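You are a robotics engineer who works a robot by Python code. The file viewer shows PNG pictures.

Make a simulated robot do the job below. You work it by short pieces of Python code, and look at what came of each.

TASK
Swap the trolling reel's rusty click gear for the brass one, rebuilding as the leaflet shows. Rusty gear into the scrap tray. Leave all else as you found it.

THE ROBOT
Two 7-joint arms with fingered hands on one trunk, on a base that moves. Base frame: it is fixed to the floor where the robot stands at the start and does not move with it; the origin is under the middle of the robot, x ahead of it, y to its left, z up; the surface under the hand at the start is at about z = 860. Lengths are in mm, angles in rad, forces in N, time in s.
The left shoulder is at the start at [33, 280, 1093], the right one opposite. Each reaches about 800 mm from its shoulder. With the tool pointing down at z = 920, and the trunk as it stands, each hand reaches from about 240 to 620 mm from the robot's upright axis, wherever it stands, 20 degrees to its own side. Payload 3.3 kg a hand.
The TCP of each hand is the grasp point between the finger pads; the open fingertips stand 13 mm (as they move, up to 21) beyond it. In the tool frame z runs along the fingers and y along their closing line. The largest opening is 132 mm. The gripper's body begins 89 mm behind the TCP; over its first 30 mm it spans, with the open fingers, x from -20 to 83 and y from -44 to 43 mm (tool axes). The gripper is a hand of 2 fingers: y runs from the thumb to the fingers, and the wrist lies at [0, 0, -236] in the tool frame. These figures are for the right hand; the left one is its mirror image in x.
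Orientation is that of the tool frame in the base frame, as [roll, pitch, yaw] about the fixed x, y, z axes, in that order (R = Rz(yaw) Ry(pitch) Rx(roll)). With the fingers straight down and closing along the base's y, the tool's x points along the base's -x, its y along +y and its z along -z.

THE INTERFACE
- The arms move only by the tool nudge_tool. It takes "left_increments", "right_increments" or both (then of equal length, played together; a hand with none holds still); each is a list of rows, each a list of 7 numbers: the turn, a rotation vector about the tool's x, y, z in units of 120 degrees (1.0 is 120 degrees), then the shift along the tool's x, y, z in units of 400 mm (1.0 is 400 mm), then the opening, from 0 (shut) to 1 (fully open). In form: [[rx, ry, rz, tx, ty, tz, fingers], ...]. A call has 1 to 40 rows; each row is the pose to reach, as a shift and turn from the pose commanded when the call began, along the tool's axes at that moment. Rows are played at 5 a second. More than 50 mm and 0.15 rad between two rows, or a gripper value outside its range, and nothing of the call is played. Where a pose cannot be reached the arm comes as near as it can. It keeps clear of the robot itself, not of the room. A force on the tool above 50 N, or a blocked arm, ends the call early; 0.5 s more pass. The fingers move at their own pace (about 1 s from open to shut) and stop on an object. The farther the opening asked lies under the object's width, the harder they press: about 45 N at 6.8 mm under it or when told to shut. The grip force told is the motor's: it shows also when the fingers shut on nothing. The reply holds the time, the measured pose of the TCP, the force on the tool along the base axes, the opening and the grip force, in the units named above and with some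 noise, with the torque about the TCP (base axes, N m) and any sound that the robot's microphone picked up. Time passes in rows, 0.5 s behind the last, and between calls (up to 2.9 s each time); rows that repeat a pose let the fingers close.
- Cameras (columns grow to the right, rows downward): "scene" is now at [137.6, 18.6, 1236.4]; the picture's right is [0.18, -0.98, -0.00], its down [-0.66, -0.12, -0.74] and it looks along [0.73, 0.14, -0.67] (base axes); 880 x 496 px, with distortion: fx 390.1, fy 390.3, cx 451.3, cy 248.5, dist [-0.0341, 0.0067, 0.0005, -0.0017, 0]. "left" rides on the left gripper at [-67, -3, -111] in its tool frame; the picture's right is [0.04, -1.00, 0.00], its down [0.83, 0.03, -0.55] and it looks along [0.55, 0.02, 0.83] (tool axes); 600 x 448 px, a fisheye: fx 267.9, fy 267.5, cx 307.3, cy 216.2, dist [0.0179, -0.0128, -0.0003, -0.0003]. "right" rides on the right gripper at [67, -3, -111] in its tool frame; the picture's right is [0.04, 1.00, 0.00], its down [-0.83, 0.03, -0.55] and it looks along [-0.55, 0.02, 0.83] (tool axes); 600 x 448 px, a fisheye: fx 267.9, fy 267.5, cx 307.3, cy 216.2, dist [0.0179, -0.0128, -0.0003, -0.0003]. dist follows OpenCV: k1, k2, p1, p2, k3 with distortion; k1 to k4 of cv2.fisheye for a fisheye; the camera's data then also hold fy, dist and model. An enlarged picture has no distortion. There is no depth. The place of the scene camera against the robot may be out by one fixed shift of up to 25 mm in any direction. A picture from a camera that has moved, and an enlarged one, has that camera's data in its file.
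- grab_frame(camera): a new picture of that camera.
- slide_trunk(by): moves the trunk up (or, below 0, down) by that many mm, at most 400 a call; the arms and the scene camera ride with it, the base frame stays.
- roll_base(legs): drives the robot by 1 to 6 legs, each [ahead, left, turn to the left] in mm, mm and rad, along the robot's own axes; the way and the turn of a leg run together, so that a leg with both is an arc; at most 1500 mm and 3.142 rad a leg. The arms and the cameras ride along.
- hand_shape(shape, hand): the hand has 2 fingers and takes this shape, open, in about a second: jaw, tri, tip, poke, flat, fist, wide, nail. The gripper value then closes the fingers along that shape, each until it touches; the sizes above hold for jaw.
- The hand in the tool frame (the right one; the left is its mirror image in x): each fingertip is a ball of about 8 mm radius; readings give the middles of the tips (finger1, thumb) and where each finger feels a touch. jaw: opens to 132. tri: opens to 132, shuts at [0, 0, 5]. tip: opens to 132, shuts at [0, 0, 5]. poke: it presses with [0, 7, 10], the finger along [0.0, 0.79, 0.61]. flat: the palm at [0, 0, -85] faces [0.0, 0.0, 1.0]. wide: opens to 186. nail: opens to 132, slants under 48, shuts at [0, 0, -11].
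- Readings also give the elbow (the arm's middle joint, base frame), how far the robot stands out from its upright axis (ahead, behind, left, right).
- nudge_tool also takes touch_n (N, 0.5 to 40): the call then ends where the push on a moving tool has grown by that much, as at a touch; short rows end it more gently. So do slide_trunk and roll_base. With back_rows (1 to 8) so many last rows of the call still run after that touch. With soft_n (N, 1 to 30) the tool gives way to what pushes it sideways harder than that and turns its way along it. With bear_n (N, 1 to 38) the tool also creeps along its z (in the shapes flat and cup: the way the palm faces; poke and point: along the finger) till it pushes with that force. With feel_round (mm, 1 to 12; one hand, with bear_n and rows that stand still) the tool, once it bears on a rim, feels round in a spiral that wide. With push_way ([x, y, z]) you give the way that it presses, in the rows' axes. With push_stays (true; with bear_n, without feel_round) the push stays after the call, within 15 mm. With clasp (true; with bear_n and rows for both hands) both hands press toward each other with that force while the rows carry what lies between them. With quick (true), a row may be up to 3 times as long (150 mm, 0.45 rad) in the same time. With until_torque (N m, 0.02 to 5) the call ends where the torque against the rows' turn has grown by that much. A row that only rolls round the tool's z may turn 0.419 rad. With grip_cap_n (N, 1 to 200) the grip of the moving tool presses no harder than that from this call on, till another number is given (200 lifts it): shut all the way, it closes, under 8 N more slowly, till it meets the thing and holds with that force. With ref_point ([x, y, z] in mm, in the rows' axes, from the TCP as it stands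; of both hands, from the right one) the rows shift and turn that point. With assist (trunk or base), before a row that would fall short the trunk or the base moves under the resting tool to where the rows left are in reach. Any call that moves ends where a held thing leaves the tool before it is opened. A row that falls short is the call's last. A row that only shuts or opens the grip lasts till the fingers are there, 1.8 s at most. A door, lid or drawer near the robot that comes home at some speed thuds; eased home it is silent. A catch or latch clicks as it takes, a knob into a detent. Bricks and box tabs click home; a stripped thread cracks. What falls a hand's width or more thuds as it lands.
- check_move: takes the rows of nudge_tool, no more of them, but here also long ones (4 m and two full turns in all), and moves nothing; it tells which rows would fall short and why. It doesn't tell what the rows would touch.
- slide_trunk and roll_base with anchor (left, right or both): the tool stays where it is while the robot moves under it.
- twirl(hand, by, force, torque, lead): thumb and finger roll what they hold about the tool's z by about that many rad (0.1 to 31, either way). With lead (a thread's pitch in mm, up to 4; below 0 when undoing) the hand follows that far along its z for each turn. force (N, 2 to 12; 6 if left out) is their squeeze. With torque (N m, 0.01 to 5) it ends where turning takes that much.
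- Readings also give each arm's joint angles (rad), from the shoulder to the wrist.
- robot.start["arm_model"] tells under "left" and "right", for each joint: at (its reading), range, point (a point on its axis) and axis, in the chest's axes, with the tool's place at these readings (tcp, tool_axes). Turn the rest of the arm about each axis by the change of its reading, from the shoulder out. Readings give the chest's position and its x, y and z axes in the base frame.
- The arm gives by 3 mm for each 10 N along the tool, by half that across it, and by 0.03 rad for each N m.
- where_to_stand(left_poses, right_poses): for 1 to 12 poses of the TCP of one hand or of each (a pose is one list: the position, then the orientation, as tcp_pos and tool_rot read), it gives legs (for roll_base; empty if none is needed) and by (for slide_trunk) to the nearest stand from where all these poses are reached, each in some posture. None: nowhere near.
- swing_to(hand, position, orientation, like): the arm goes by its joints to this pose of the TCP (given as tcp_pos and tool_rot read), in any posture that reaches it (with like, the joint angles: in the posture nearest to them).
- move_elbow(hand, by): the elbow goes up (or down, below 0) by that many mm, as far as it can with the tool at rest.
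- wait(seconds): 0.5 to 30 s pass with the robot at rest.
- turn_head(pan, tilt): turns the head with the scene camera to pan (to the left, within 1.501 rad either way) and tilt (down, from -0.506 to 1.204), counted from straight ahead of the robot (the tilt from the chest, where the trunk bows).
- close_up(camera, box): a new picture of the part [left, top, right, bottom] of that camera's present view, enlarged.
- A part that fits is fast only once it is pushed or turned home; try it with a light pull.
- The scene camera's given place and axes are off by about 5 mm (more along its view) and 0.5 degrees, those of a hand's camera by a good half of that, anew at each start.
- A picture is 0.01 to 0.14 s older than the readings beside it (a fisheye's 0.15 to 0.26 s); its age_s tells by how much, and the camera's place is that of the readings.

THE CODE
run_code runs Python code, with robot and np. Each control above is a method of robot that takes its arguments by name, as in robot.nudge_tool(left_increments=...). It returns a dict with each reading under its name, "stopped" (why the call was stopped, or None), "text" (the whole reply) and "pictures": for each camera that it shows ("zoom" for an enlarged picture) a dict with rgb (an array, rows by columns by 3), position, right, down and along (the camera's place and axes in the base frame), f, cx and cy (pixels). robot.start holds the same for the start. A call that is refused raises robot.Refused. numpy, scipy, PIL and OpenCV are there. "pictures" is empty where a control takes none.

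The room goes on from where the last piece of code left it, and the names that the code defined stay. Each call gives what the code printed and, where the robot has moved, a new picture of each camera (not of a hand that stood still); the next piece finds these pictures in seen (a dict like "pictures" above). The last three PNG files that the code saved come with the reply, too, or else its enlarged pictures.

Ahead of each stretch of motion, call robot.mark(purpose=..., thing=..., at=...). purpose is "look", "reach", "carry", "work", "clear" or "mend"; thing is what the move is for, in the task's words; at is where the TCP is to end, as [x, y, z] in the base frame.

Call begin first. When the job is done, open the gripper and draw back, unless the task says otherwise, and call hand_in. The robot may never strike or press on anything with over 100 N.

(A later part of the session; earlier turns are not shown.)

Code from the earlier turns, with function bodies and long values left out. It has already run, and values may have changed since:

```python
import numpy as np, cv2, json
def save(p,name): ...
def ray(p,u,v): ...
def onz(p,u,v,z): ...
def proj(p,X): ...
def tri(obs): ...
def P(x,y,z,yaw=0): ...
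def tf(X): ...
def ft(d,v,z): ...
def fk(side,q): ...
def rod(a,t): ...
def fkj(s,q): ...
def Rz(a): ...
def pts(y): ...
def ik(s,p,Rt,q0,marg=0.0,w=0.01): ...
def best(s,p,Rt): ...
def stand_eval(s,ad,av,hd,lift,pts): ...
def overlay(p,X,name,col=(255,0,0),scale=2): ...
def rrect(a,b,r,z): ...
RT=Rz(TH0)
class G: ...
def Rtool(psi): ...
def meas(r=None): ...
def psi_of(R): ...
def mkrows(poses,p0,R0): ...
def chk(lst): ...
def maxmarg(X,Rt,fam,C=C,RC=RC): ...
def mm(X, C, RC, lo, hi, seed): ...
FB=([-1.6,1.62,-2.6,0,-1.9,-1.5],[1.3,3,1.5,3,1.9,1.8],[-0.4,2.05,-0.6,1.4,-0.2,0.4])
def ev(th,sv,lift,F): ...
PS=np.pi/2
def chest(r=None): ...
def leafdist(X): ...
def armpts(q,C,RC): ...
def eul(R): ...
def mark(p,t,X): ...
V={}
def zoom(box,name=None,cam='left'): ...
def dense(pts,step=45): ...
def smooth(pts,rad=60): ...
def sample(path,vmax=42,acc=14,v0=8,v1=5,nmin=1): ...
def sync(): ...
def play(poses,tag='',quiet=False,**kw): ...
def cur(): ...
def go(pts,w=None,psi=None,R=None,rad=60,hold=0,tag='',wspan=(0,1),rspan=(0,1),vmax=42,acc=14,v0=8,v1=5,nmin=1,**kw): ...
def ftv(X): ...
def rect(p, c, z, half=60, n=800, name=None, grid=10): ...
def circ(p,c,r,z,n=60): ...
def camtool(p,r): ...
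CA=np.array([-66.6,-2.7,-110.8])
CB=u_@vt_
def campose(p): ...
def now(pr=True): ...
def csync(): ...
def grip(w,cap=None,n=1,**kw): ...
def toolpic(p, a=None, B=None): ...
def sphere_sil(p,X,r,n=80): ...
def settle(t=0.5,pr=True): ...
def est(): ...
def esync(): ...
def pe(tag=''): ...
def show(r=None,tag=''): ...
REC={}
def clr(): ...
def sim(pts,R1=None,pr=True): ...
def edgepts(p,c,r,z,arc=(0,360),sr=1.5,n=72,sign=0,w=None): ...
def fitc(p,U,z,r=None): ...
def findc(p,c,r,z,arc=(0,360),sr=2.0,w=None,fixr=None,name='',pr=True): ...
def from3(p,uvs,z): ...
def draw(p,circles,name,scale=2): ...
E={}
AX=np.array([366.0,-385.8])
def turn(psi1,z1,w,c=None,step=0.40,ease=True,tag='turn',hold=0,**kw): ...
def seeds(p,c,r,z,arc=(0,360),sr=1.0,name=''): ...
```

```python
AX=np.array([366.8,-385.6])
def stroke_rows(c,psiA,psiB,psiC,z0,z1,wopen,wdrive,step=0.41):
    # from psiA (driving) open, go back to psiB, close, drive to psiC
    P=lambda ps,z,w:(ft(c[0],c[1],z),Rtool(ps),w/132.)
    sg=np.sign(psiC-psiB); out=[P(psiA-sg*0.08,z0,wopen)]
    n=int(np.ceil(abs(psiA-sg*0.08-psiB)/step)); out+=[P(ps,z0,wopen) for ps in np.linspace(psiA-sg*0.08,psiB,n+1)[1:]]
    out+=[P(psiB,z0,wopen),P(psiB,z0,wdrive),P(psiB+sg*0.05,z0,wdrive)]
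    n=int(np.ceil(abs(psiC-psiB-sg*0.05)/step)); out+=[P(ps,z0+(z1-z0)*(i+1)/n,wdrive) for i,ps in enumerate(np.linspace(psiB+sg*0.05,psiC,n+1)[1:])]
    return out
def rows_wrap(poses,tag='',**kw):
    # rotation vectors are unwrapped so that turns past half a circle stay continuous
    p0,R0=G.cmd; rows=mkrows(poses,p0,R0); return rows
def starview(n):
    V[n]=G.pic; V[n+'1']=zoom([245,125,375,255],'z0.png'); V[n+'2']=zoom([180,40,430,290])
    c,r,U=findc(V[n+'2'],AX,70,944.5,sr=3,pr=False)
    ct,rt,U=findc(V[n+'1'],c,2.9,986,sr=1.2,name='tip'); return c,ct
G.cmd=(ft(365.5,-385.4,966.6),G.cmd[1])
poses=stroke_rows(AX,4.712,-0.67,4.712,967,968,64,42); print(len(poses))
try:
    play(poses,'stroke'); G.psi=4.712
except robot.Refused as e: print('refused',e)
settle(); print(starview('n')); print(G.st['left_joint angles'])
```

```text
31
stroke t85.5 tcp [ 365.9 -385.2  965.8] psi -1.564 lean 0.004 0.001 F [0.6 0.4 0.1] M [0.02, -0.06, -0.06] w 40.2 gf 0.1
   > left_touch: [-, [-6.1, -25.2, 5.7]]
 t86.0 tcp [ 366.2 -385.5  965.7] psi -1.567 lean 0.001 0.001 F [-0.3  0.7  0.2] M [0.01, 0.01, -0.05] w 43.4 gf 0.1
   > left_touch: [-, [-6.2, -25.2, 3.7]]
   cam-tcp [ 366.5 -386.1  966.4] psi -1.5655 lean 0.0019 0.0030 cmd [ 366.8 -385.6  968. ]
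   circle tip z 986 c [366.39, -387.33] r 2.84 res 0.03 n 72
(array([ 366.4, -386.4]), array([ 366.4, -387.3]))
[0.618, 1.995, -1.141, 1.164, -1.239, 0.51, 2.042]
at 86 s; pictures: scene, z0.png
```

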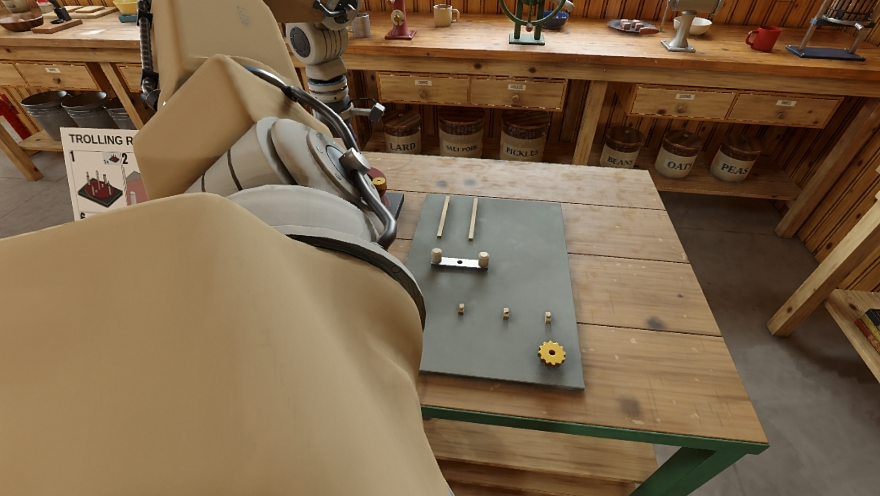

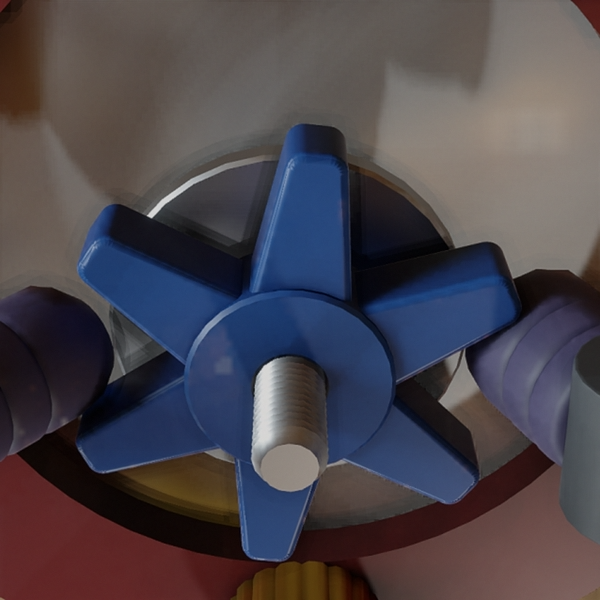

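```python
def bluemask(p):
    a=p['rgb'].astype(float); return (a[...,2]>1.55*a[...,0]+4)&(a[...,1]>1.15*a[...,0])
def starrise(p,ct):
    m=bluemask(p); ys,xs=np.nonzero(m); u,v=proj(p,ft(ct[0],ct[1],986))[0]
    return (v-ys.mean())/5.0, xs.mean()-u, m.sum()
print(starrise(V['m1'],findc(V['m1'],(366.3,-386),2.9,986,sr=1.2,pr=False)[0]),starrise(V['n1'],(366.39,-387.33)))
z=968
for k in range(2):
    play(stroke_rows(AX,4.712,-0.67,4.712,z+0.5,z+1.5,64,42),'stroke'); z+=1.1
    settle(pr=False); c,ct=starview('o'); print(starrise(V['o1'],ct))
```

```text
(np.float64(26.235047153965855), np.float64(4.525882449311666), np.int64(77787)) (np.float64(24.728006962722965), np.float64(1.4470083986582836), np.int64(78642))
stroke t93.9 tcp [ 366.1 -386.1  969. ] psi -1.562 lean -0.003 -0.002 F [-0.9  1.   1. ] M [0.01, -0.02, -0.05] w 42.4 gf 0.0
   > left_touch: [-, [-6.1, -25.0, 5.1]]
   circle tip z 986 c [365.88, -386.42] r 2.84 res 0.04 n 72
(np.float64(22.991730206649912), np.float64(-0.1302347209221466), np.int64(76998))
stroke t102.4 tcp [ 367.2 -385.8  970.8] psi -1.566 lean -0.003 0.002 F [ 0.2 -1.  -0.4] M [0.01, 0.02, -0.01] w 32.1 gf 0.9
   > left_touch: [[-0.3, 18.9, 4.9], [-0.1, -19.3, 3.9]]
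   circle tip z 986 c [366.47, -385.91] r 2.87 res 0.04 n 72
(np.float64(21.92793235180047), np.float64(1.0402948897451552), np.int64(76434))
at 103 s; pictures: scene, left, z0.png
```

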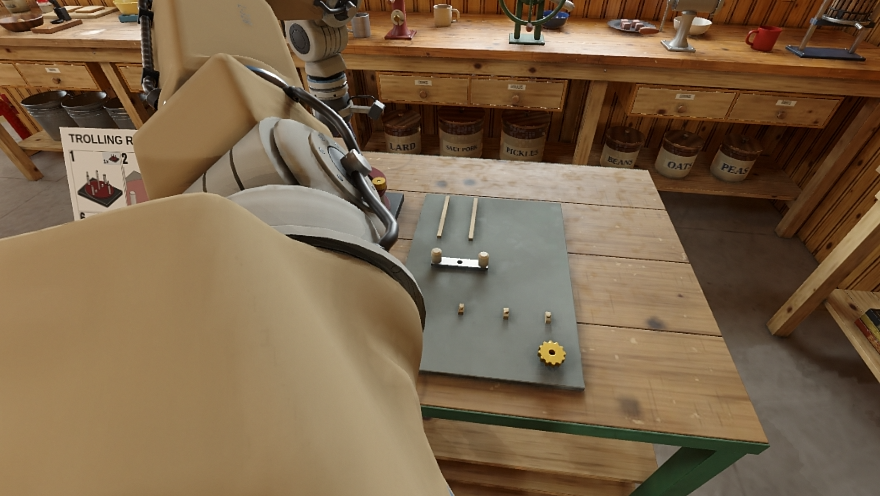

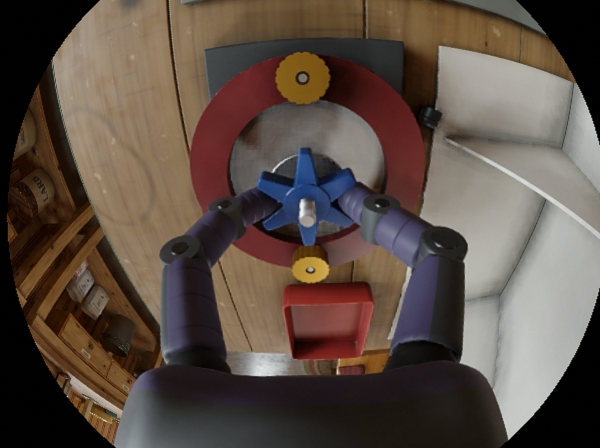

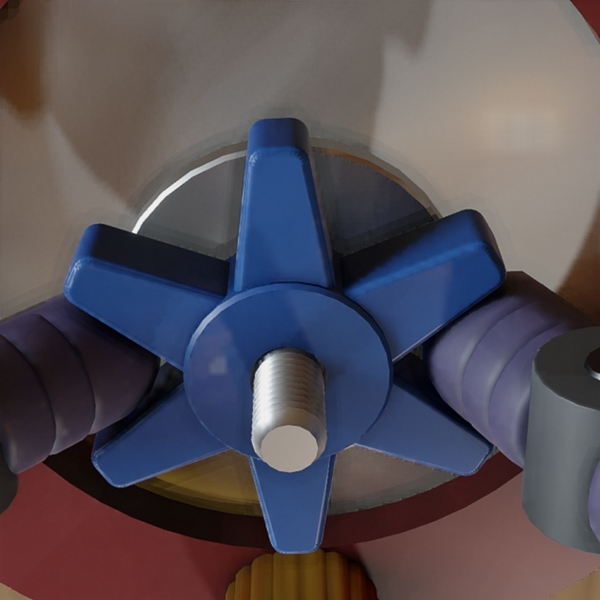

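```python
grip(28,cap=5,n=2); pe()
x=cur(); go([(x[0],x[1],x[2]+5)],vmax=1.5,v0=1.5,v1=1.5,touch_n=3); settle()
c,ct=starview('p'); print(starrise(V['p1'],ct))
```

```text
grip t103.5 tcp [ 367.5 -385.6  971. ] psi -1.566 lean -0.001 0.001 F [ 0.2  0.1 -0.3] M [-0.01, -0.02, 0.0] w 29.5 gf 2.9
   > left_touch: [[-0.3, 18.4, 5.6], [-0.1, -18.7, 4.4]]
   est  [ 367.  -385.5  970.9] psi -1.567 lean -0.001 0.001 cmd [ 366.8 -385.6  970.6] tips [[-0.4, 21.6, 5.7], [0.3, -23.3, 5.4]]
 t104.7 tcp [ 366.9 -385.3  976. ] psi -1.566 lean -0.001 0.001 F [-0.3 -1.5 -0.6] M [-0.01, 0.03, 0.0] w 29.7 gf 2.8
   > left_touch: [[0.4, 17.9, 5.1], [-0.3, -18.1, 4.3]]
 t105.2 tcp [ 366.8 -385.3  975.9] psi -1.566 lean -0.001 0.001 F [ 0.3  0.4 -0.6] M [0.02, -0.0, -0.02] w 29.7 gf 2.6
   > left_touch: [[0.2, 17.9, 5.4], [-0.4, -17.7, 3.5]]
   cam-tcp [ 365.9 -384.6  974.8] psi -1.5661 lean -0.0023 0.0015 cmd [ 366.8 -385.6  975.6]
   circle tip z 986 c [366.34, -385.66] r 2.87 res 0.05 n 72
(np.float64(15.87615757094893), np.float64(5.798288367723728), np.int64(77603))
at 105 s; pictures: scene, left, z0.png
```

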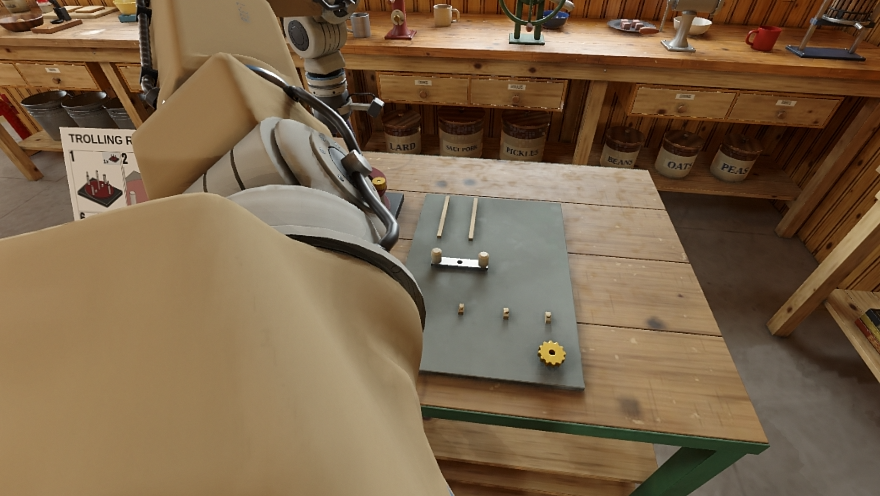

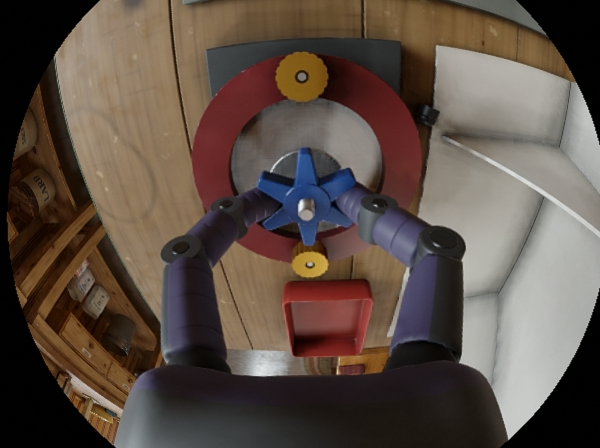

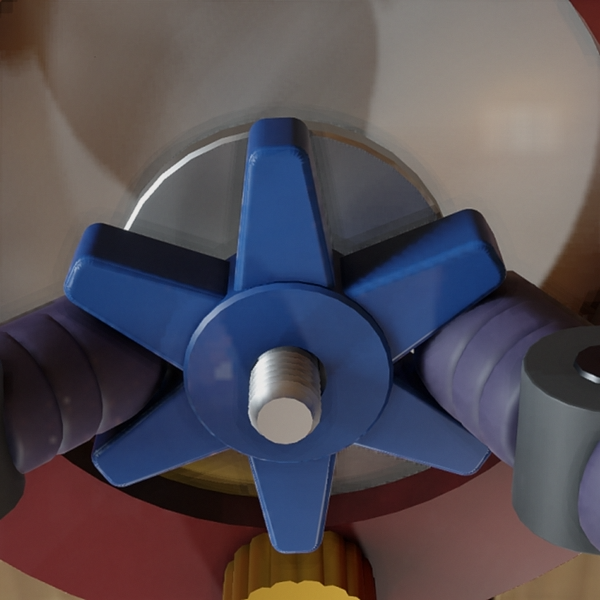

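```python
C,RC=chest(); Ct=tf(C); RCt=RT.T@RC
print('      ',' '.join('%9d'%v for v in (-540,-580,-620,-660,-700,-740,-775)))
for d in (440,400,360,320,280,240,200,150,110,80):
    print('%5d '%d,' '.join('%4.2f/%4.2f'%(mm((d,v,878),Ct,RCt,*FB)[0],mm((d,v,935),Ct,RCt,*FB)[0]) for v in (-540,-580,-620,-660,-700,-740,-775)))
for n,a,b in [('r2',(313,131),(276,301)),('r3',(339,358),(513,295))]:
    X,e=tri([(V['a_rests'],*a),(V['i_rest'],*b)]); print(n,tf(X),e)
print(tf(onz(V['a_rests'],358,525,885)),tf(onz(V['a_rests'],192,535,890)),tf(onz(V['i_rest'],58,311,885)))
print([tf(onz(V['i_dow'],*uv,874)) for uv in [(168,416),(487,400)]],[tf(onz(V['a_dow'],*uv,874)) for uv in [(98,197),(468,175),(66,414),(395,397)]])
```

```text
-540      -580      -620      -660      -700      -740      -775
  440  0.16/0.41 0.07/0.31 -0.01/0.21 -0.11/0.11 -0.22/-0.00 -0.44/-0.15 -1.00/-1.00
  400  0.50/0.50 0.36/0.50 0.23/0.44 0.13/0.32 0.03/0.21 -0.08/0.11 -0.18/0.01
  360  0.50/0.50 0.50/0.50 0.44/0.50 0.29/0.47 0.18/0.34 0.08/0.23 -0.00/0.13
  320  0.50/0.50 0.50/0.50 0.50/0.50 0.43/0.49 0.30/0.45 0.19/0.32 0.10/0.21
  280  0.50/0.50 0.50/0.50 0.50/0.50 0.50/0.50 0.37/0.46 0.25/0.38 0.16/0.27
  240  0.46/0.40 0.47/0.41 0.50/0.45 0.50/0.50 0.42/0.46 0.29/0.42 0.20/0.31
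  200  0.29/0.22 0.30/0.23 0.34/0.27 0.40/0.34 0.42/0.42 0.30/0.41 0.21/0.32
  150  0.07/0.00 0.09/0.02 0.13/0.06 0.21/0.12 0.29/0.23 0.27/0.34 0.19/0.30
  110  -0.06/-0.15 -0.05/-0.13 -0.00/-0.08 0.06/-1.00 0.16/0.08 0.22/0.21 0.15/0.26
   80  -0.16/-0.26 -0.14/-0.24 -1.00/-0.18 -0.02/-0.10 0.07/-0.00 0.17/0.12 0.11/0.22
r2 [ 154.6 -625.4  878.5] [1.3, 1.3]
r3 [ 154.  -694.3  878.3] [2.1, 2.1]
[ 155.8 -758.6  885. ] [  87.1 -758.3  890. ] [ 161.6 -563.3  885. ]
[array([ 315.5, -564.7,  874. ]), array([ 315.4, -624.1,  874. ])] [array([ 320.9, -566.7,  874. ]), array([ 448.2, -566.8,  874. ]), array([ 320.2, -626.4,  874. ]), array([ 448.5, -626.7,  874. ])]
at 105 s; pictures: none, as the robot has not moved
```

```python
REC['star_inhand']=V['p1']; REC['star_z']=975.5
mark('carry','star wheel',(215,-745,879))
x=cur(); go([(x[0],x[1],1005)],vmax=8,v0=3,v1=8,acc=3,quiet=True)
show()
if G.st['left_gripper_width']>27 and not G.st['stopped']:
    path=[(366.8,-385.6,1025),(355,-600,1010),(215,-745,950),(215,-745,895)]
    sim(path,Rtool(np.pi))
    go(path,psi=np.pi,rad=[20,80,40],rspan=(0.3,0.95)); clr()
    go([(215,-745,872)],vmax=3,v0=3,v1=3,touch_n=2); pe()
```

```text
t106.6 tcp [ 366.1 -385.3 1004.8] psi -1.566 lean -0.001 0.001 F [-0.1 -0.7  0.7] M [0.03, 0.01, -0.02] w 29.7 gf 3.4
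   > left_touch: [[-0.1, 17.8, 4.6], [0.2, -19.0, 4.4]]
   sim min clearance 152 max err 0.0 min margin 0.25
 t110.8 tcp [ 217.  -745.7  895.2] psi -3.135 lean 0.003 0.001 F [ 0.4  0.5 -0.2] M [-0.02, 0.01, -0.01] w 28.3 gf 2.1
   > left_touch: [[-0.3, 17.9, 5.6], [0.8, -17.9, 4.1]]
   leaflet clearance upper/fore/wrist/hand [232, 240, 268, 268] elbow [ 189. -592. 1340.] q [-0.777, 2.3, 0.176, 1.909, -0.719, 0.236, 1.95]
 t112.5 tcp [ 215.9 -745.6  883.4] psi -3.133 lean 0.003 -0.001 F [-0.5  0.6  0.9] M [0.01, -0.01, 0.02] w 29.2 gf 3.0
   > left_touch: [[0.5, 17.8, 7.0], [0.0, -19.4, 3.7]]
   > stopped in row 6 (left hand): the force on the tool changed by as much as was asked; the commanded pose now lies on the row's line, as far along as the tool got
   est  [ 215.7 -745.3  883.2] psi -3.133 lean 0.002 0.001 cmd [ 215.9 -745.6  883.4] tips [[-0.4, 21.6, 5.7], [0.0, -23.0, 4.3]]
at 112 s; pictures: scene, left
```

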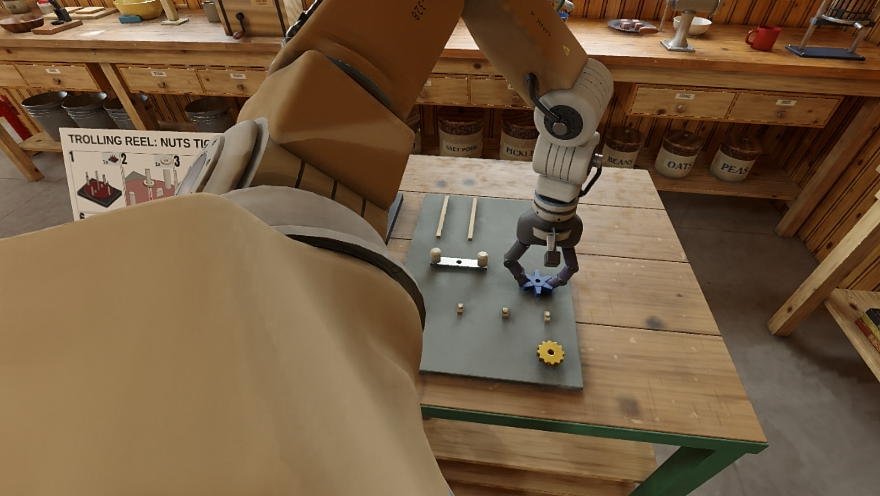

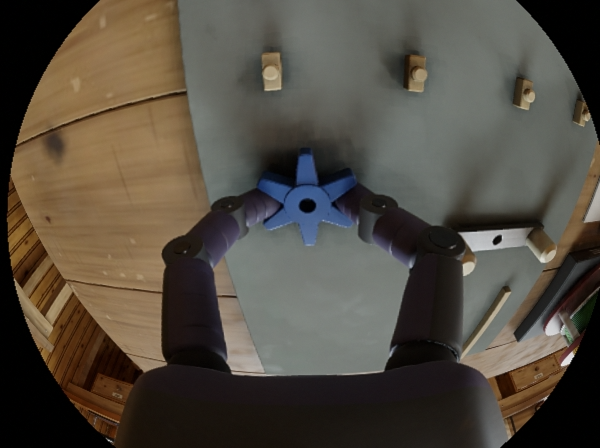

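```python
REC['star_mat']=tf(est()[0]); mark('clear','star wheel',(215.7,-745.4,930))
x=cur(); play([(ft(x[0],x[1],x[2]+0.5),G.cmd[1],44/132)]*2,'open'); settle(); V['q']=G.pic
V['q1']=zoom([245,125,375,255],'z0.png'); V['q4']=zoom([235,35,310,110],'z1.png'); V['q3']=zoom([380,35,560,125],'z2.png')
```

```text
open t113.7 tcp [ 215.9 -745.3  883.4] psi -3.133 lean 0.003 0.001 F [-0.1 -0.1  0.1] M [-0.01, 0.04, 0.0] w 47.6 gf 0.1
   > left_touch: [[-0.2, 33.0, 13.9], -]
 t114.2 tcp [ 215.8 -745.5  883.4] psi -3.133 lean 0.003 0.001 F [-0.2 -0.3  0.4] M [0.0, -0.01, 0.03] w 46.8 gf 0.0
   > left_touch: [[-0.3, 32.1, 13.6], -]
   cam-tcp [ 215.6 -744.9  883. ] psi -3.1322 lean 0.0015 0.0036 cmd [ 215.9 -745.6  883.9]
at 114 s; pictures: scene, left, z0.png, z1.png, z2.png
```

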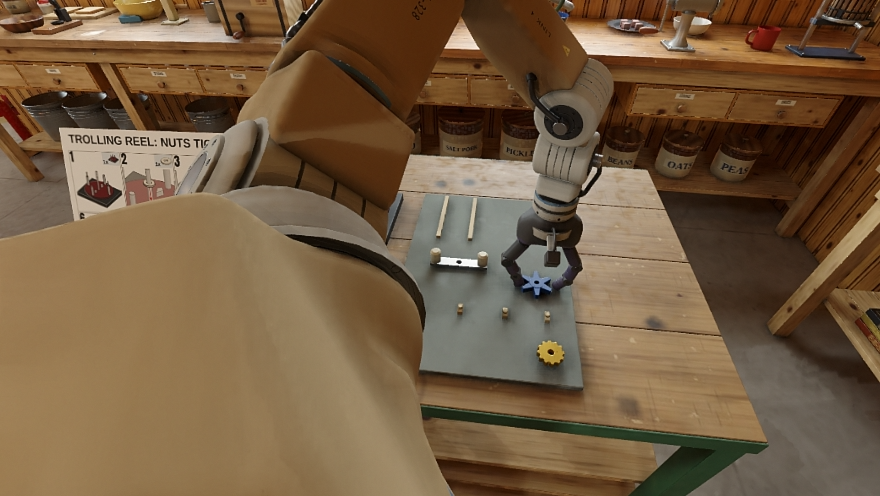

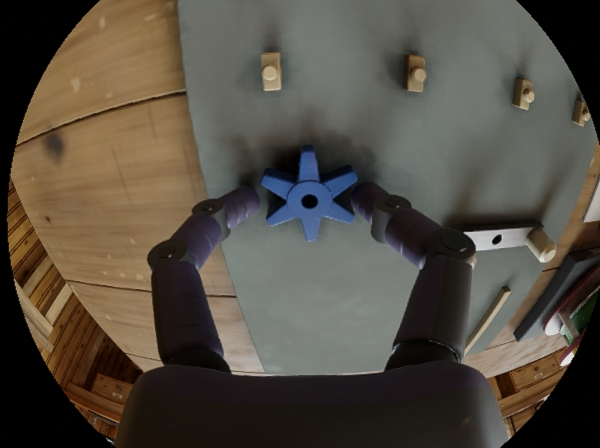

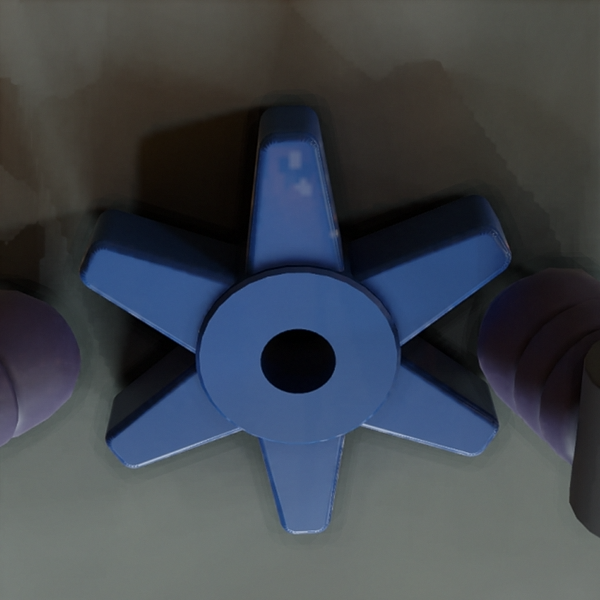

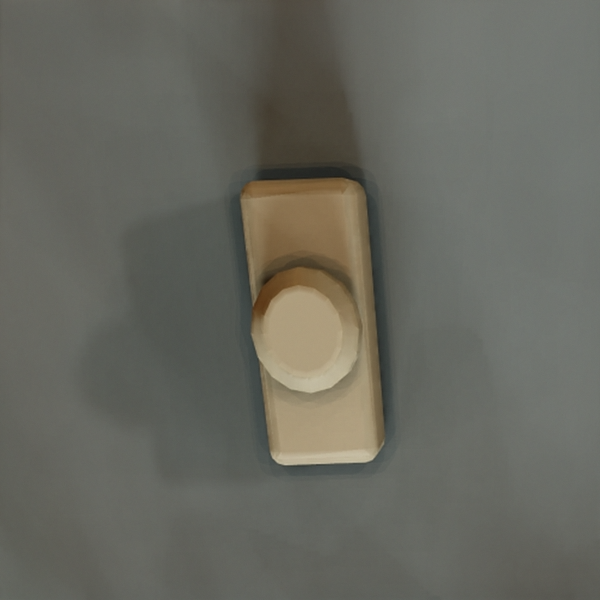

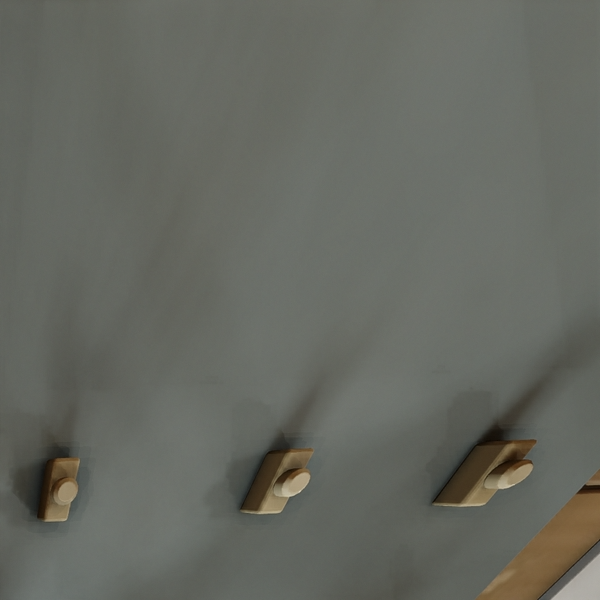

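```python
for n,a,b in [('r1',(519,474),(58,312)),('r2',(299,484),(276,302)),('r3',(68,492),(513,296))]:
    X,e=tri([(V['q3'],*a),(V['i_rest'],*b)]); print(n,tf(X),e)
print('r4',tf(onz(V['q4'],304,328,883)))
c,r=from3(V['q4'],[(305,267),(251,330),(362,330),(305,393)],881.5); print('peg',c,r)
for z in (874,876,878,880): print(z,[tf(onz(V['q3'],*uv,z)) for uv in [(290,450),(313,449),(266,513)]],[tf(onz(V['i_rest'],*uv,z)) for uv in [(262,279),(289,279),(263,311)]])
for z in (866,868,870): print(z,[tf(onz(V['q3'],*uv,z)) for uv in [(268,452),(241,512)]],[tf(onz(V['i_rest'],*uv,z)) for uv in [(262,256),(288,256)]])
c,r=from3(V['q1'],[(298,329),(261,361),(335,361),(298,394)],883); print(findc(V['q1'],c,r,883,sr=0.6,name='star hole')[:2])
REC['star_view']=V['q1']
mark('reach','steel washer',(366.8,-385.6,957))
esync()
path=[(215.7,-745.4,945),(350,-600,1015),(*AX,1015),(*AX,985)]
sim(path,Rtool(PS))
go(path,psi=PS,w=58,rad=[40,80,20],rspan=(0.1,0.7),wspan=(0.2,0.6)); settle(); V['r']=G.pic; G.psi=PS
V['r1']=zoom([245,110,375,240],'z0.png'); V['r2']=zoom([180,40,430,290],'z1.png')
```

```text
r1 [ 153.2 -560.9  878.6] [0.6, 0.6]
r2 [ 153.7 -624.4  878.1] [0.4, 0.4]
r3 [ 153.3 -693.2  877.9] [0.9, 0.9]
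r4 [ 153.4 -757.9  883. ]
peg [ 153.6 -757.9] 3.565862305337548
874 [array([ 145.4, -628.9,  874. ]), array([ 145.4, -622.3,  874. ]), array([ 161.9, -626.5,  874. ])] [array([ 158.5, -620.4,  874. ]), array([ 158.1, -628.3,  874. ]), array([ 143.5, -620.7,  874. ])]
876 [array([ 145.5, -630.9,  876. ]), array([ 145.4, -624.3,  876. ]), array([ 161.7, -628.4,  876. ])] [array([ 161. , -620.3,  876. ]), array([ 160.6, -628. ,  876. ]), array([ 146.3, -620.5,  876. ])]
878 [array([ 145.5, -632.8,  878. ]), array([ 145.5, -626.3,  878. ]), array([ 161.4, -630.4,  878. ])] [array([ 163.6, -620.2,  878. ]), array([ 163.2, -627.8,  878. ]), array([ 149.1, -620.4,  878. ])]
880 [array([ 145.6, -634.7,  880. ]), array([ 145.5, -628.3,  880. ]), array([ 161.2, -632.3,  880. ])] [array([ 166.1, -620. ,  880. ]), array([ 165.8, -627.5,  880. ]), array([ 151.9, -620.3,  880. ])]
866 [array([ 145.5, -628. ,  866. ]), array([ 162.2, -627.5,  866. ])] [array([ 158.9, -620.9,  866. ]), array([ 158.5, -628.8,  866. ])]
868 [array([ 145.5, -629.8,  868. ]), array([ 162. , -629.3,  868. ])] [array([ 161.3, -620.8,  868. ]), array([ 160.9, -628.5,  868. ])]
870 [array([ 145.6, -631.6,  870. ]), array([ 161.7, -631.2,  870. ])] [array([ 163.7, -620.7,  870. ]), array([ 163.3, -628.3,  870. ])]
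   circle star hole z 883 c [214.18, -743.84] r 4.12 res 0.02 n 72
(array([ 214.2, -743.8]), np.float64(4.117357692829329))
   sim min clearance 149 max err 0.0 min margin 0.24
 t118.8 tcp [ 369.2 -387.4  985. ] psi 1.567 lean -0.002 -0.003 F [ 0.7 -0.4 -0.2] M [0.03, 0.01, 0.03] w 57.8 gf 0.0
 t119.3 tcp [ 369.2 -387.4  985.2] psi 1.567 lean -0.001 -0.003 F [-0.2 -0.2 -0.1] M [-0.02, -0.03, -0.02] w 57.8 gf 0.0
   cam-tcp [ 368.8 -386.5  985.1] psi 1.5627 lean 0.0003 -0.0050 cmd [ 366.8 -385.6  985. ]
at 119 s; pictures: scene, left, z0.png, z1.png
```

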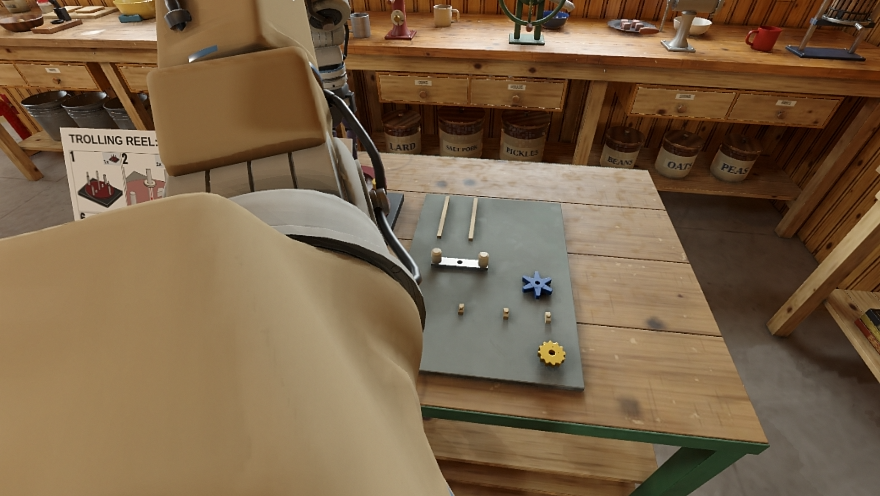

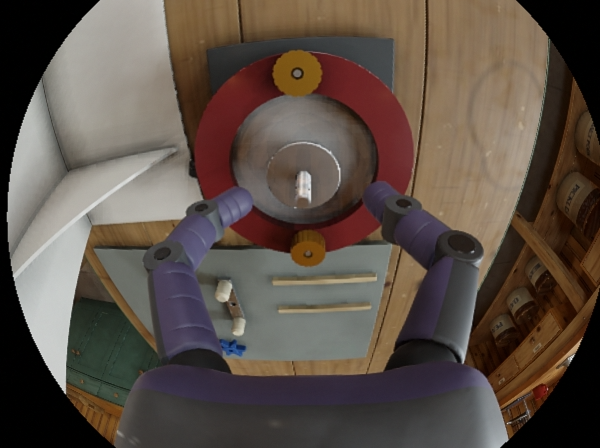

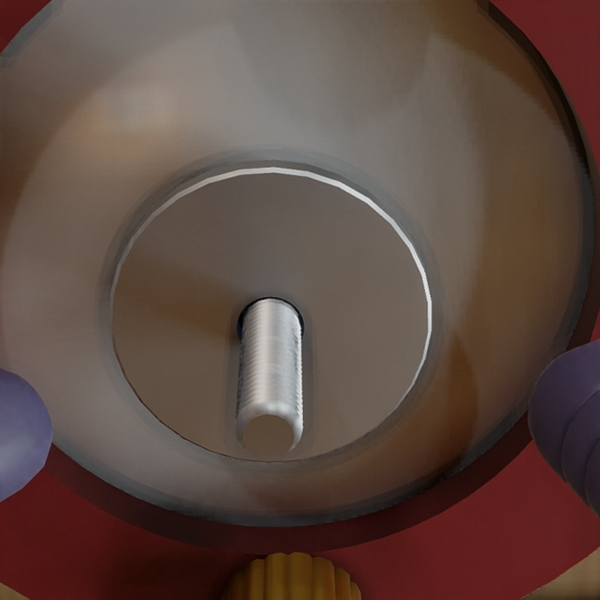

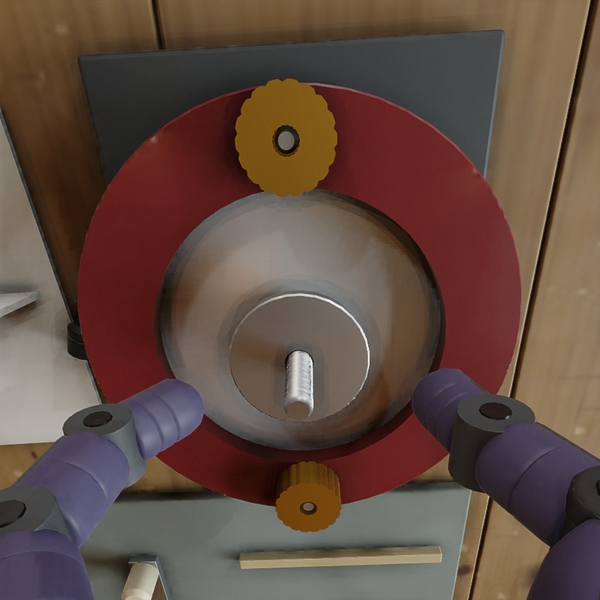

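```python
OFF=4.0
def fix(p):
    if p.get('fixed'): return p
    q=dict(p); q['position']=np.array(p['position'])-OFF*np.array(p['along']); q['fixed']=True; return q
for k in list(V):
    if isinstance(V[k],dict) and 'rgb' in V[k] and k not in ('z0',): V[k]=fix(V[k])
CA=CA-OFF*CB[:,2]
def zoom(box,name=None,cam='left'):
    p=robot.close_up(camera=cam,box=[float(b) for b in box])['pictures']['zoom']
    if name: save(p,name)
    return fix(p) if cam=='left' else p
def now(pr=True):
    p=fix(robot.grab_frame(camera='left')['pictures']['left']); t,R=campose(p); G.pic=p
    if pr:
        zt=RT.T@R[:,2]; print('   cam-tcp',tf(t),'psi %.4f lean %.4f %.4f'%(psi_of(R),zt[0],zt[1]),'cmd',cur())
    return t,R
def intool(p,u,v,zt):
    o,d=ray(toolpic(p),u,v); return o+d*(zt-o[2])/d[2]
print('fingers',intool(V['r1'],52,432,5),intool(V['r1'],528,412,5))
for n,a,b in [('r1',(519,474),(58,312)),('r2',(299,484),(276,302)),('r3',(68,492),(513,296))]:
    X,e=tri([(V['q3'],*a),(V['i_rest'],*b)]); print(n,tf(X),e)
print('r4',tf(onz(V['q4'],304,328,881.5)))
for v,key in (('h1','ringO'),('j1','ringO'),('l2','ringO'),('m2','ringO')): print(v,[fitc(V[v],E[key,v][2],z)[:2] for z in (944,)])
now()
print(findc(V['r2'],(366.8,-386),71,944,sr=3,name='ring')[:0])
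c,r=from3(V['r1'],[(272,170),(112,318),(431,318),(200,448)],954); cw,rw,_=findc(V['r1'],c,r,954,sr=0.6,name='washer')
print(tf(onz(V['r1'],269,435,986)),tf(onz(V['r2'],286,140,959.5)),tf(onz(V['r2'],308,508,959.5)))
```

```text
fingers [ 0.1 28.4  5. ] [ -0.4 -28.5   5. ]
r1 [ 151.4 -559.4  880. ] [0.3, 0.3]
r2 [ 152.1 -624.1  879.7] [0.7, 0.7]
r3 [ 152.  -693.6  879.6] [0.4, 0.4]
r4 [ 151.4 -758.5  881.5]
h1 [(array([ 367.5, -385.7]), np.float64(71.58204482244905))]
j1 [(array([ 367. , -384.3]), np.float64(71.29639641187629))]
l2 [(array([ 367.9, -385.1]), np.float64(71.08234015521752))]
m2 [(array([ 366.2, -386.4]), np.float64(71.55919710869578))]
   cam-tcp [ 368.8 -386.5  985.1] psi 1.5627 lean 0.0003 -0.0050 cmd [ 366.8 -385.6  985. ]
   circle ring z 944 c [366.35, -384.9] r 71.53 res 0.11 n 64
()
   circle washer z 954 c [366.31, -386.2] r 22.21 res 0.04 n 69
[ 366.7 -384.6  986. ] [ 366.7 -325.   959.5] [ 366.5 -442.7  959.5]
at 119 s; pictures: none, as the robot has not moved
```

```python
csync()
go([(366.4,-385.4,958.2)],psi=PS,w=52,vmax=14); settle(); 
V['s1']=zoom([245,125,375,255],'z0.png')
c,r,_=findc(V['s1'],(366.4,-385.4),22.2,955,sr=2,name='washer'); print(tf(onz(V['s1'],*proj(V['s1'],ft(*c,955))[0],955)))
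```

```text
t120.4 tcp [ 367.1 -384.9  958.7] psi 1.574 lean -0.004 -0.003 F [ 0.2 -1.1 -0.5] M [0.0, 0.0, -0.01] w 51.6 gf 0.1
 t120.9 tcp [ 367.2 -385.   958.8] psi 1.574 lean -0.004 -0.003 F [ 0.5 -0.   0.1] M [0.02, -0.03, 0.0] w 52.9 gf 0.1
   cam-tcp [ 366.5 -385.5  958.1] psi 1.5723 lean -0.0026 -0.0029 cmd [ 366.4 -385.4  958.2]
   circle washer z 955 c [366.31, -386.07] r 21.77 res 0.13 n 66
[ 366.3 -386.1  955. ]
at 121 s; pictures: scene, left, z0.png
```

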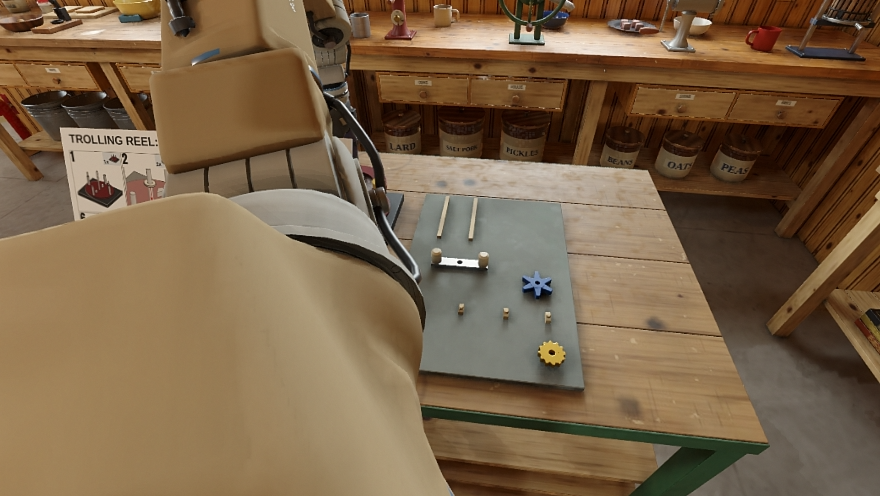

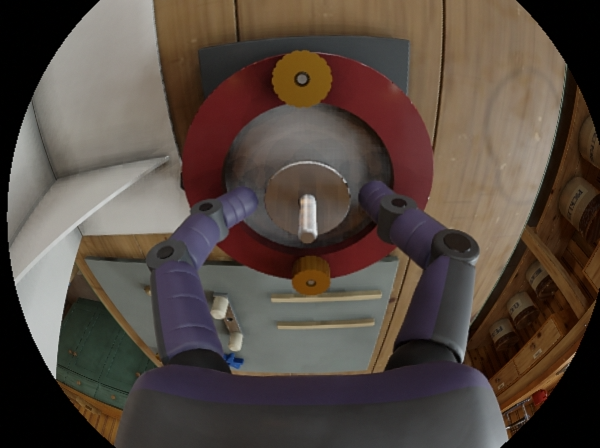

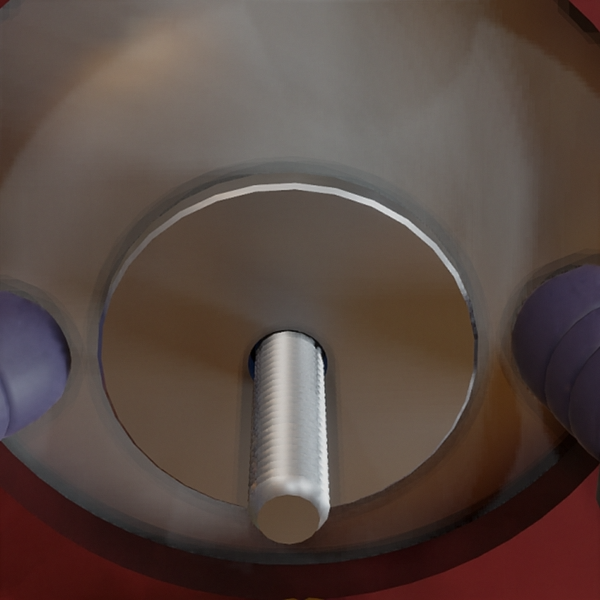

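```python
mark('carry','steel washer',(152,-693.6,882))
grip(40.5,cap=4,n=3); REC['sw_on']=pe(); V['sw_grip']=zoom([245,125,375,255],'z0.png')
if G.st.get('left_touch') and G.st['left_finger_force']>1.5:
    x=cur(); go([(x[0],x[1],1005)],vmax=9,v0=2,v1=6,acc=2); settle()
    V['sw_up']=zoom([245,125,375,255],'z1.png')
```

```text
grip t122.3 tcp [ 367.2 -385.   958.8] psi 1.574 lean -0.004 -0.002 F [0.  0.  0.1] M [0.01, 0.0, -0.03] w 41.5 gf 0.1
   est  [ 366.8 -385.2  958.5] psi 1.573 lean -0.003 -0.002 cmd [ 366.4 -385.4  958.2] tips [[-0.3, 28.7, 5.3], [0.4, -29.3, 4.6]]
at 122 s; pictures: scene, left, z0.png
```

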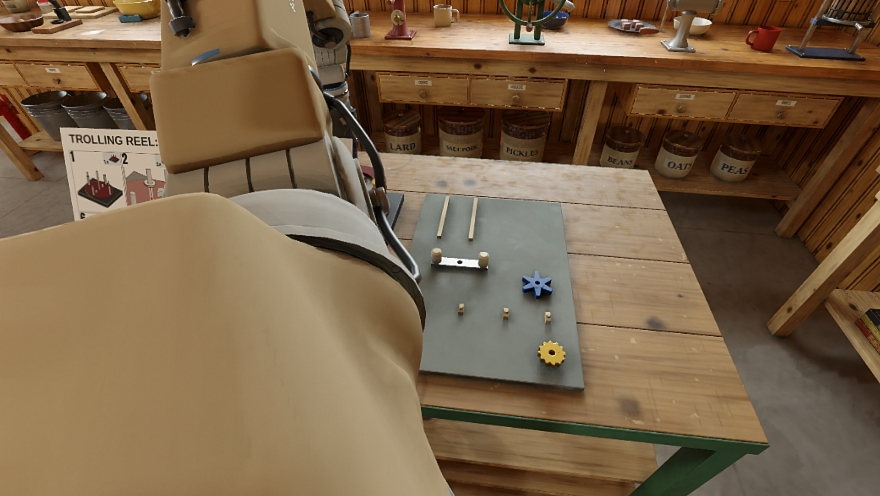

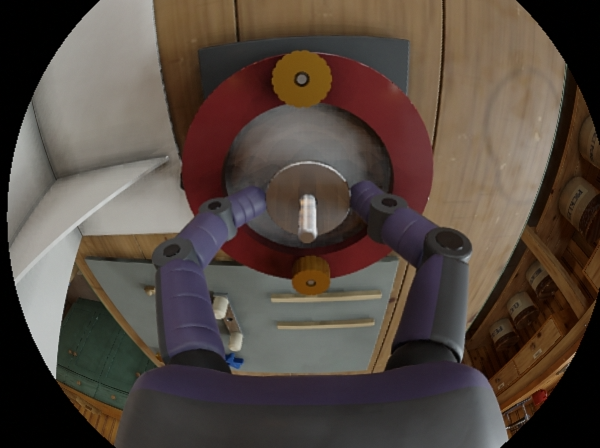

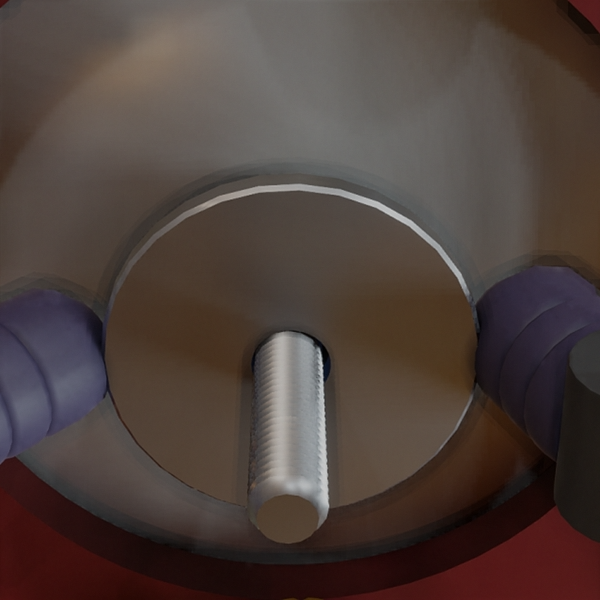

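```python
grip(36.5,cap=4,n=3); REC['sw_on']=pe(); V['sw_grip']=zoom([245,125,375,255],'z0.png')
if G.st.get('left_touch') and G.st['left_finger_force']>1.5:
    x=cur(); go([(x[0],x[1],1005)],vmax=9,v0=2,v1=6,acc=2)
    V['sw_up']=zoom([245,125,375,255],'z1.png')
```

```text
grip t123.1 tcp [ 367.1 -385.   958.8] psi 1.574 lean -0.004 -0.002 F [-0.4  0.1  0.1] M [-0.06, -0.02, 0.02] w 37.2 gf 3.8
   > left_touch: [[-0.4, 19.6, 4.7], [-0.4, -20.3, 5.0]]
   est  [ 366.8 -385.2  958.4] psi 1.573 lean -0.003 -0.002 cmd [ 366.4 -385.4  958.2] tips [[0.0, 27.5, 4.6], [0.4, -27.4, 5.0]]
 t124.9 tcp [ 369.3 -385.9 1005.2] psi 1.574 lean -0.003 -0.002 F [ 0.7 -0.4 -0.6] M [-0.01, -0.03, -0.04] w 38.3 gf 4.0
   > left_touch: [[-0.9, 19.9, 4.8], [0.6, -19.7, 5.2]]
at 125 s; pictures: scene, left, z0.png, z1.png
```

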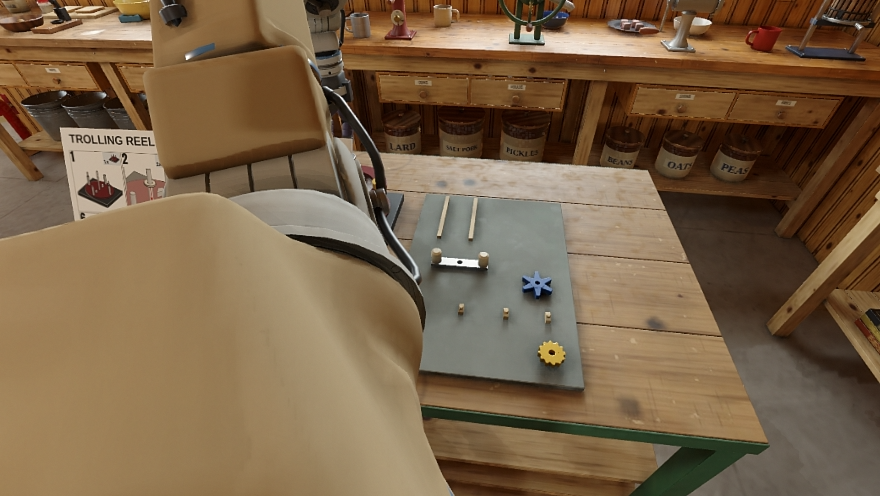

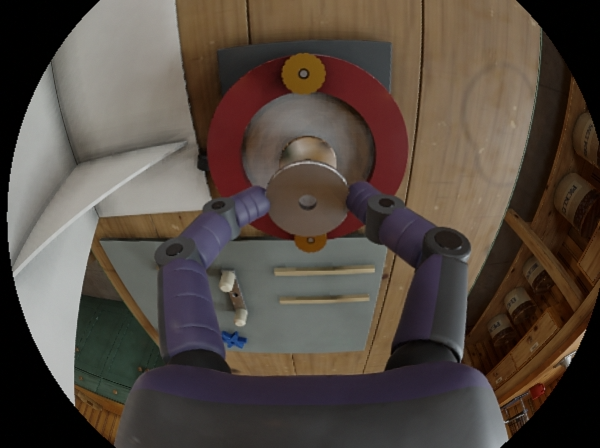

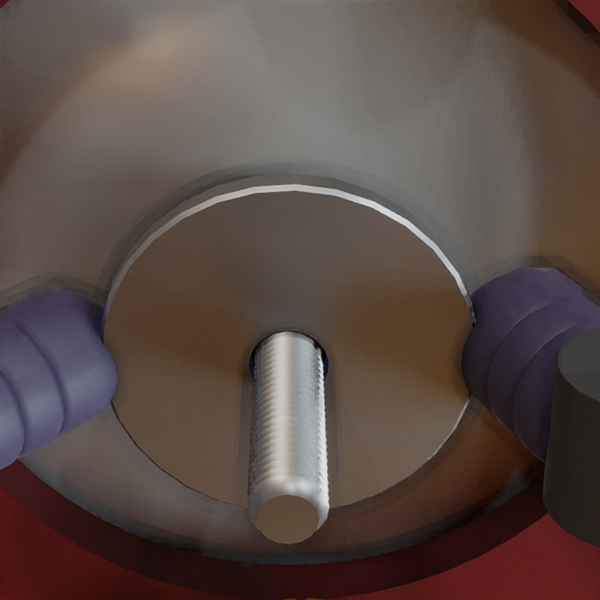

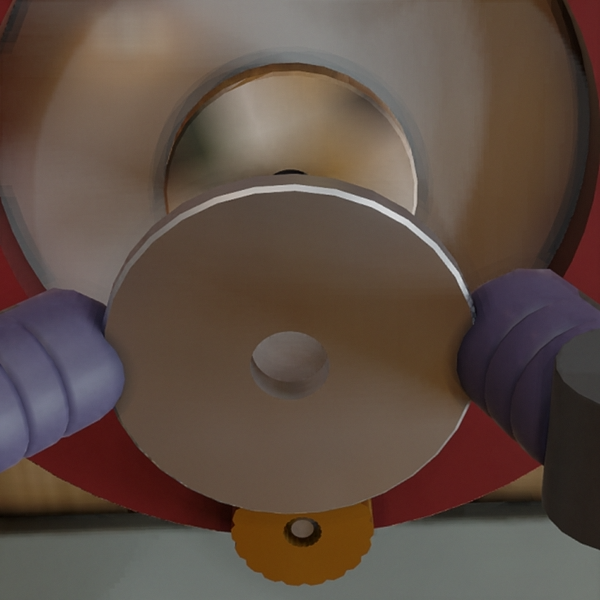

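```python
def heldcircle(p,uvs,zt,sr=0.6,arc=(0,360),name=''):
    # circle of a held part in the tool frame (x,y at tool height zt)
    t,R=campose(p); zw=t[2]-zt
    c,r=from3(p,uvs,zw); c,r,U=findc(p,c,r,zw,arc,sr,pr=False)
    X=np.array([intool(p,u,v,zt)[:2] for u,v in U]); s=np.linalg.lstsq(np.c_[2*X,np.ones(len(X))],(X**2).sum(1),rcond=None)[0]
    print('   held',name,'xy',np.round(s[:2],2).tolist(),'r %.2f'%np.sqrt(s[2]+s[0]**2+s[1]**2)); return s[:2]
hw=heldcircle(V['sw_up'],[(290,331),(252,364),(328,364),(290,397)],3,name='hole')
print(intool(V['sw_up'],290,364,3))
esync()
path=[(367,-385.6,1020),(355,-590,1005),(152,-693.6,975),(152,-693.6,940)]
sim(path)
go(path,psi=PS,rad=[15,90,30]); settle(); clr()
V['t1']=zoom([245,95,375,225],'z0.png')
```

```text
held hole xy [0.63, -0.13] r 4.59
[ 0.4 -0.2  3. ]
   sim min clearance 152 max err 0.0 min margin 0.09
 t128.1 tcp [ 149.9 -694.1  937.9] psi 1.576 lean -0.001 0.001 F [-0.7 -0.5  0.2] M [-0.01, -0.0, -0.01] w 38.1 gf 4.2
   > left_touch: [[-1.0, 20.4, 5.4], [-0.3, -19.8, 4.6]]
 t128.6 tcp [ 150.2 -694.1  937.9] psi 1.576 lean -0.001 0.001 F [ 0.   0.2 -0.9] M [0.03, -0.0, 0.01] w 38.1 gf 3.8
   > left_touch: [[0.1, 19.4, 4.2], [-0.4, -20.1, 4.9]]
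   cam-tcp [ 150.7 -692.4  937.3] psi 1.5750 lean 0.0012 -0.0001 cmd [ 152.  -693.6  940. ]
   leaflet clearance upper/fore/wrist/hand [253, 244, 230, 215] elbow [ 167. -544. 1387.] q [-0.424, 2.309, -0.01, 2.325, -0.735, 0.145, 0.546]
at 129 s; pictures: scene, left, z0.png
```

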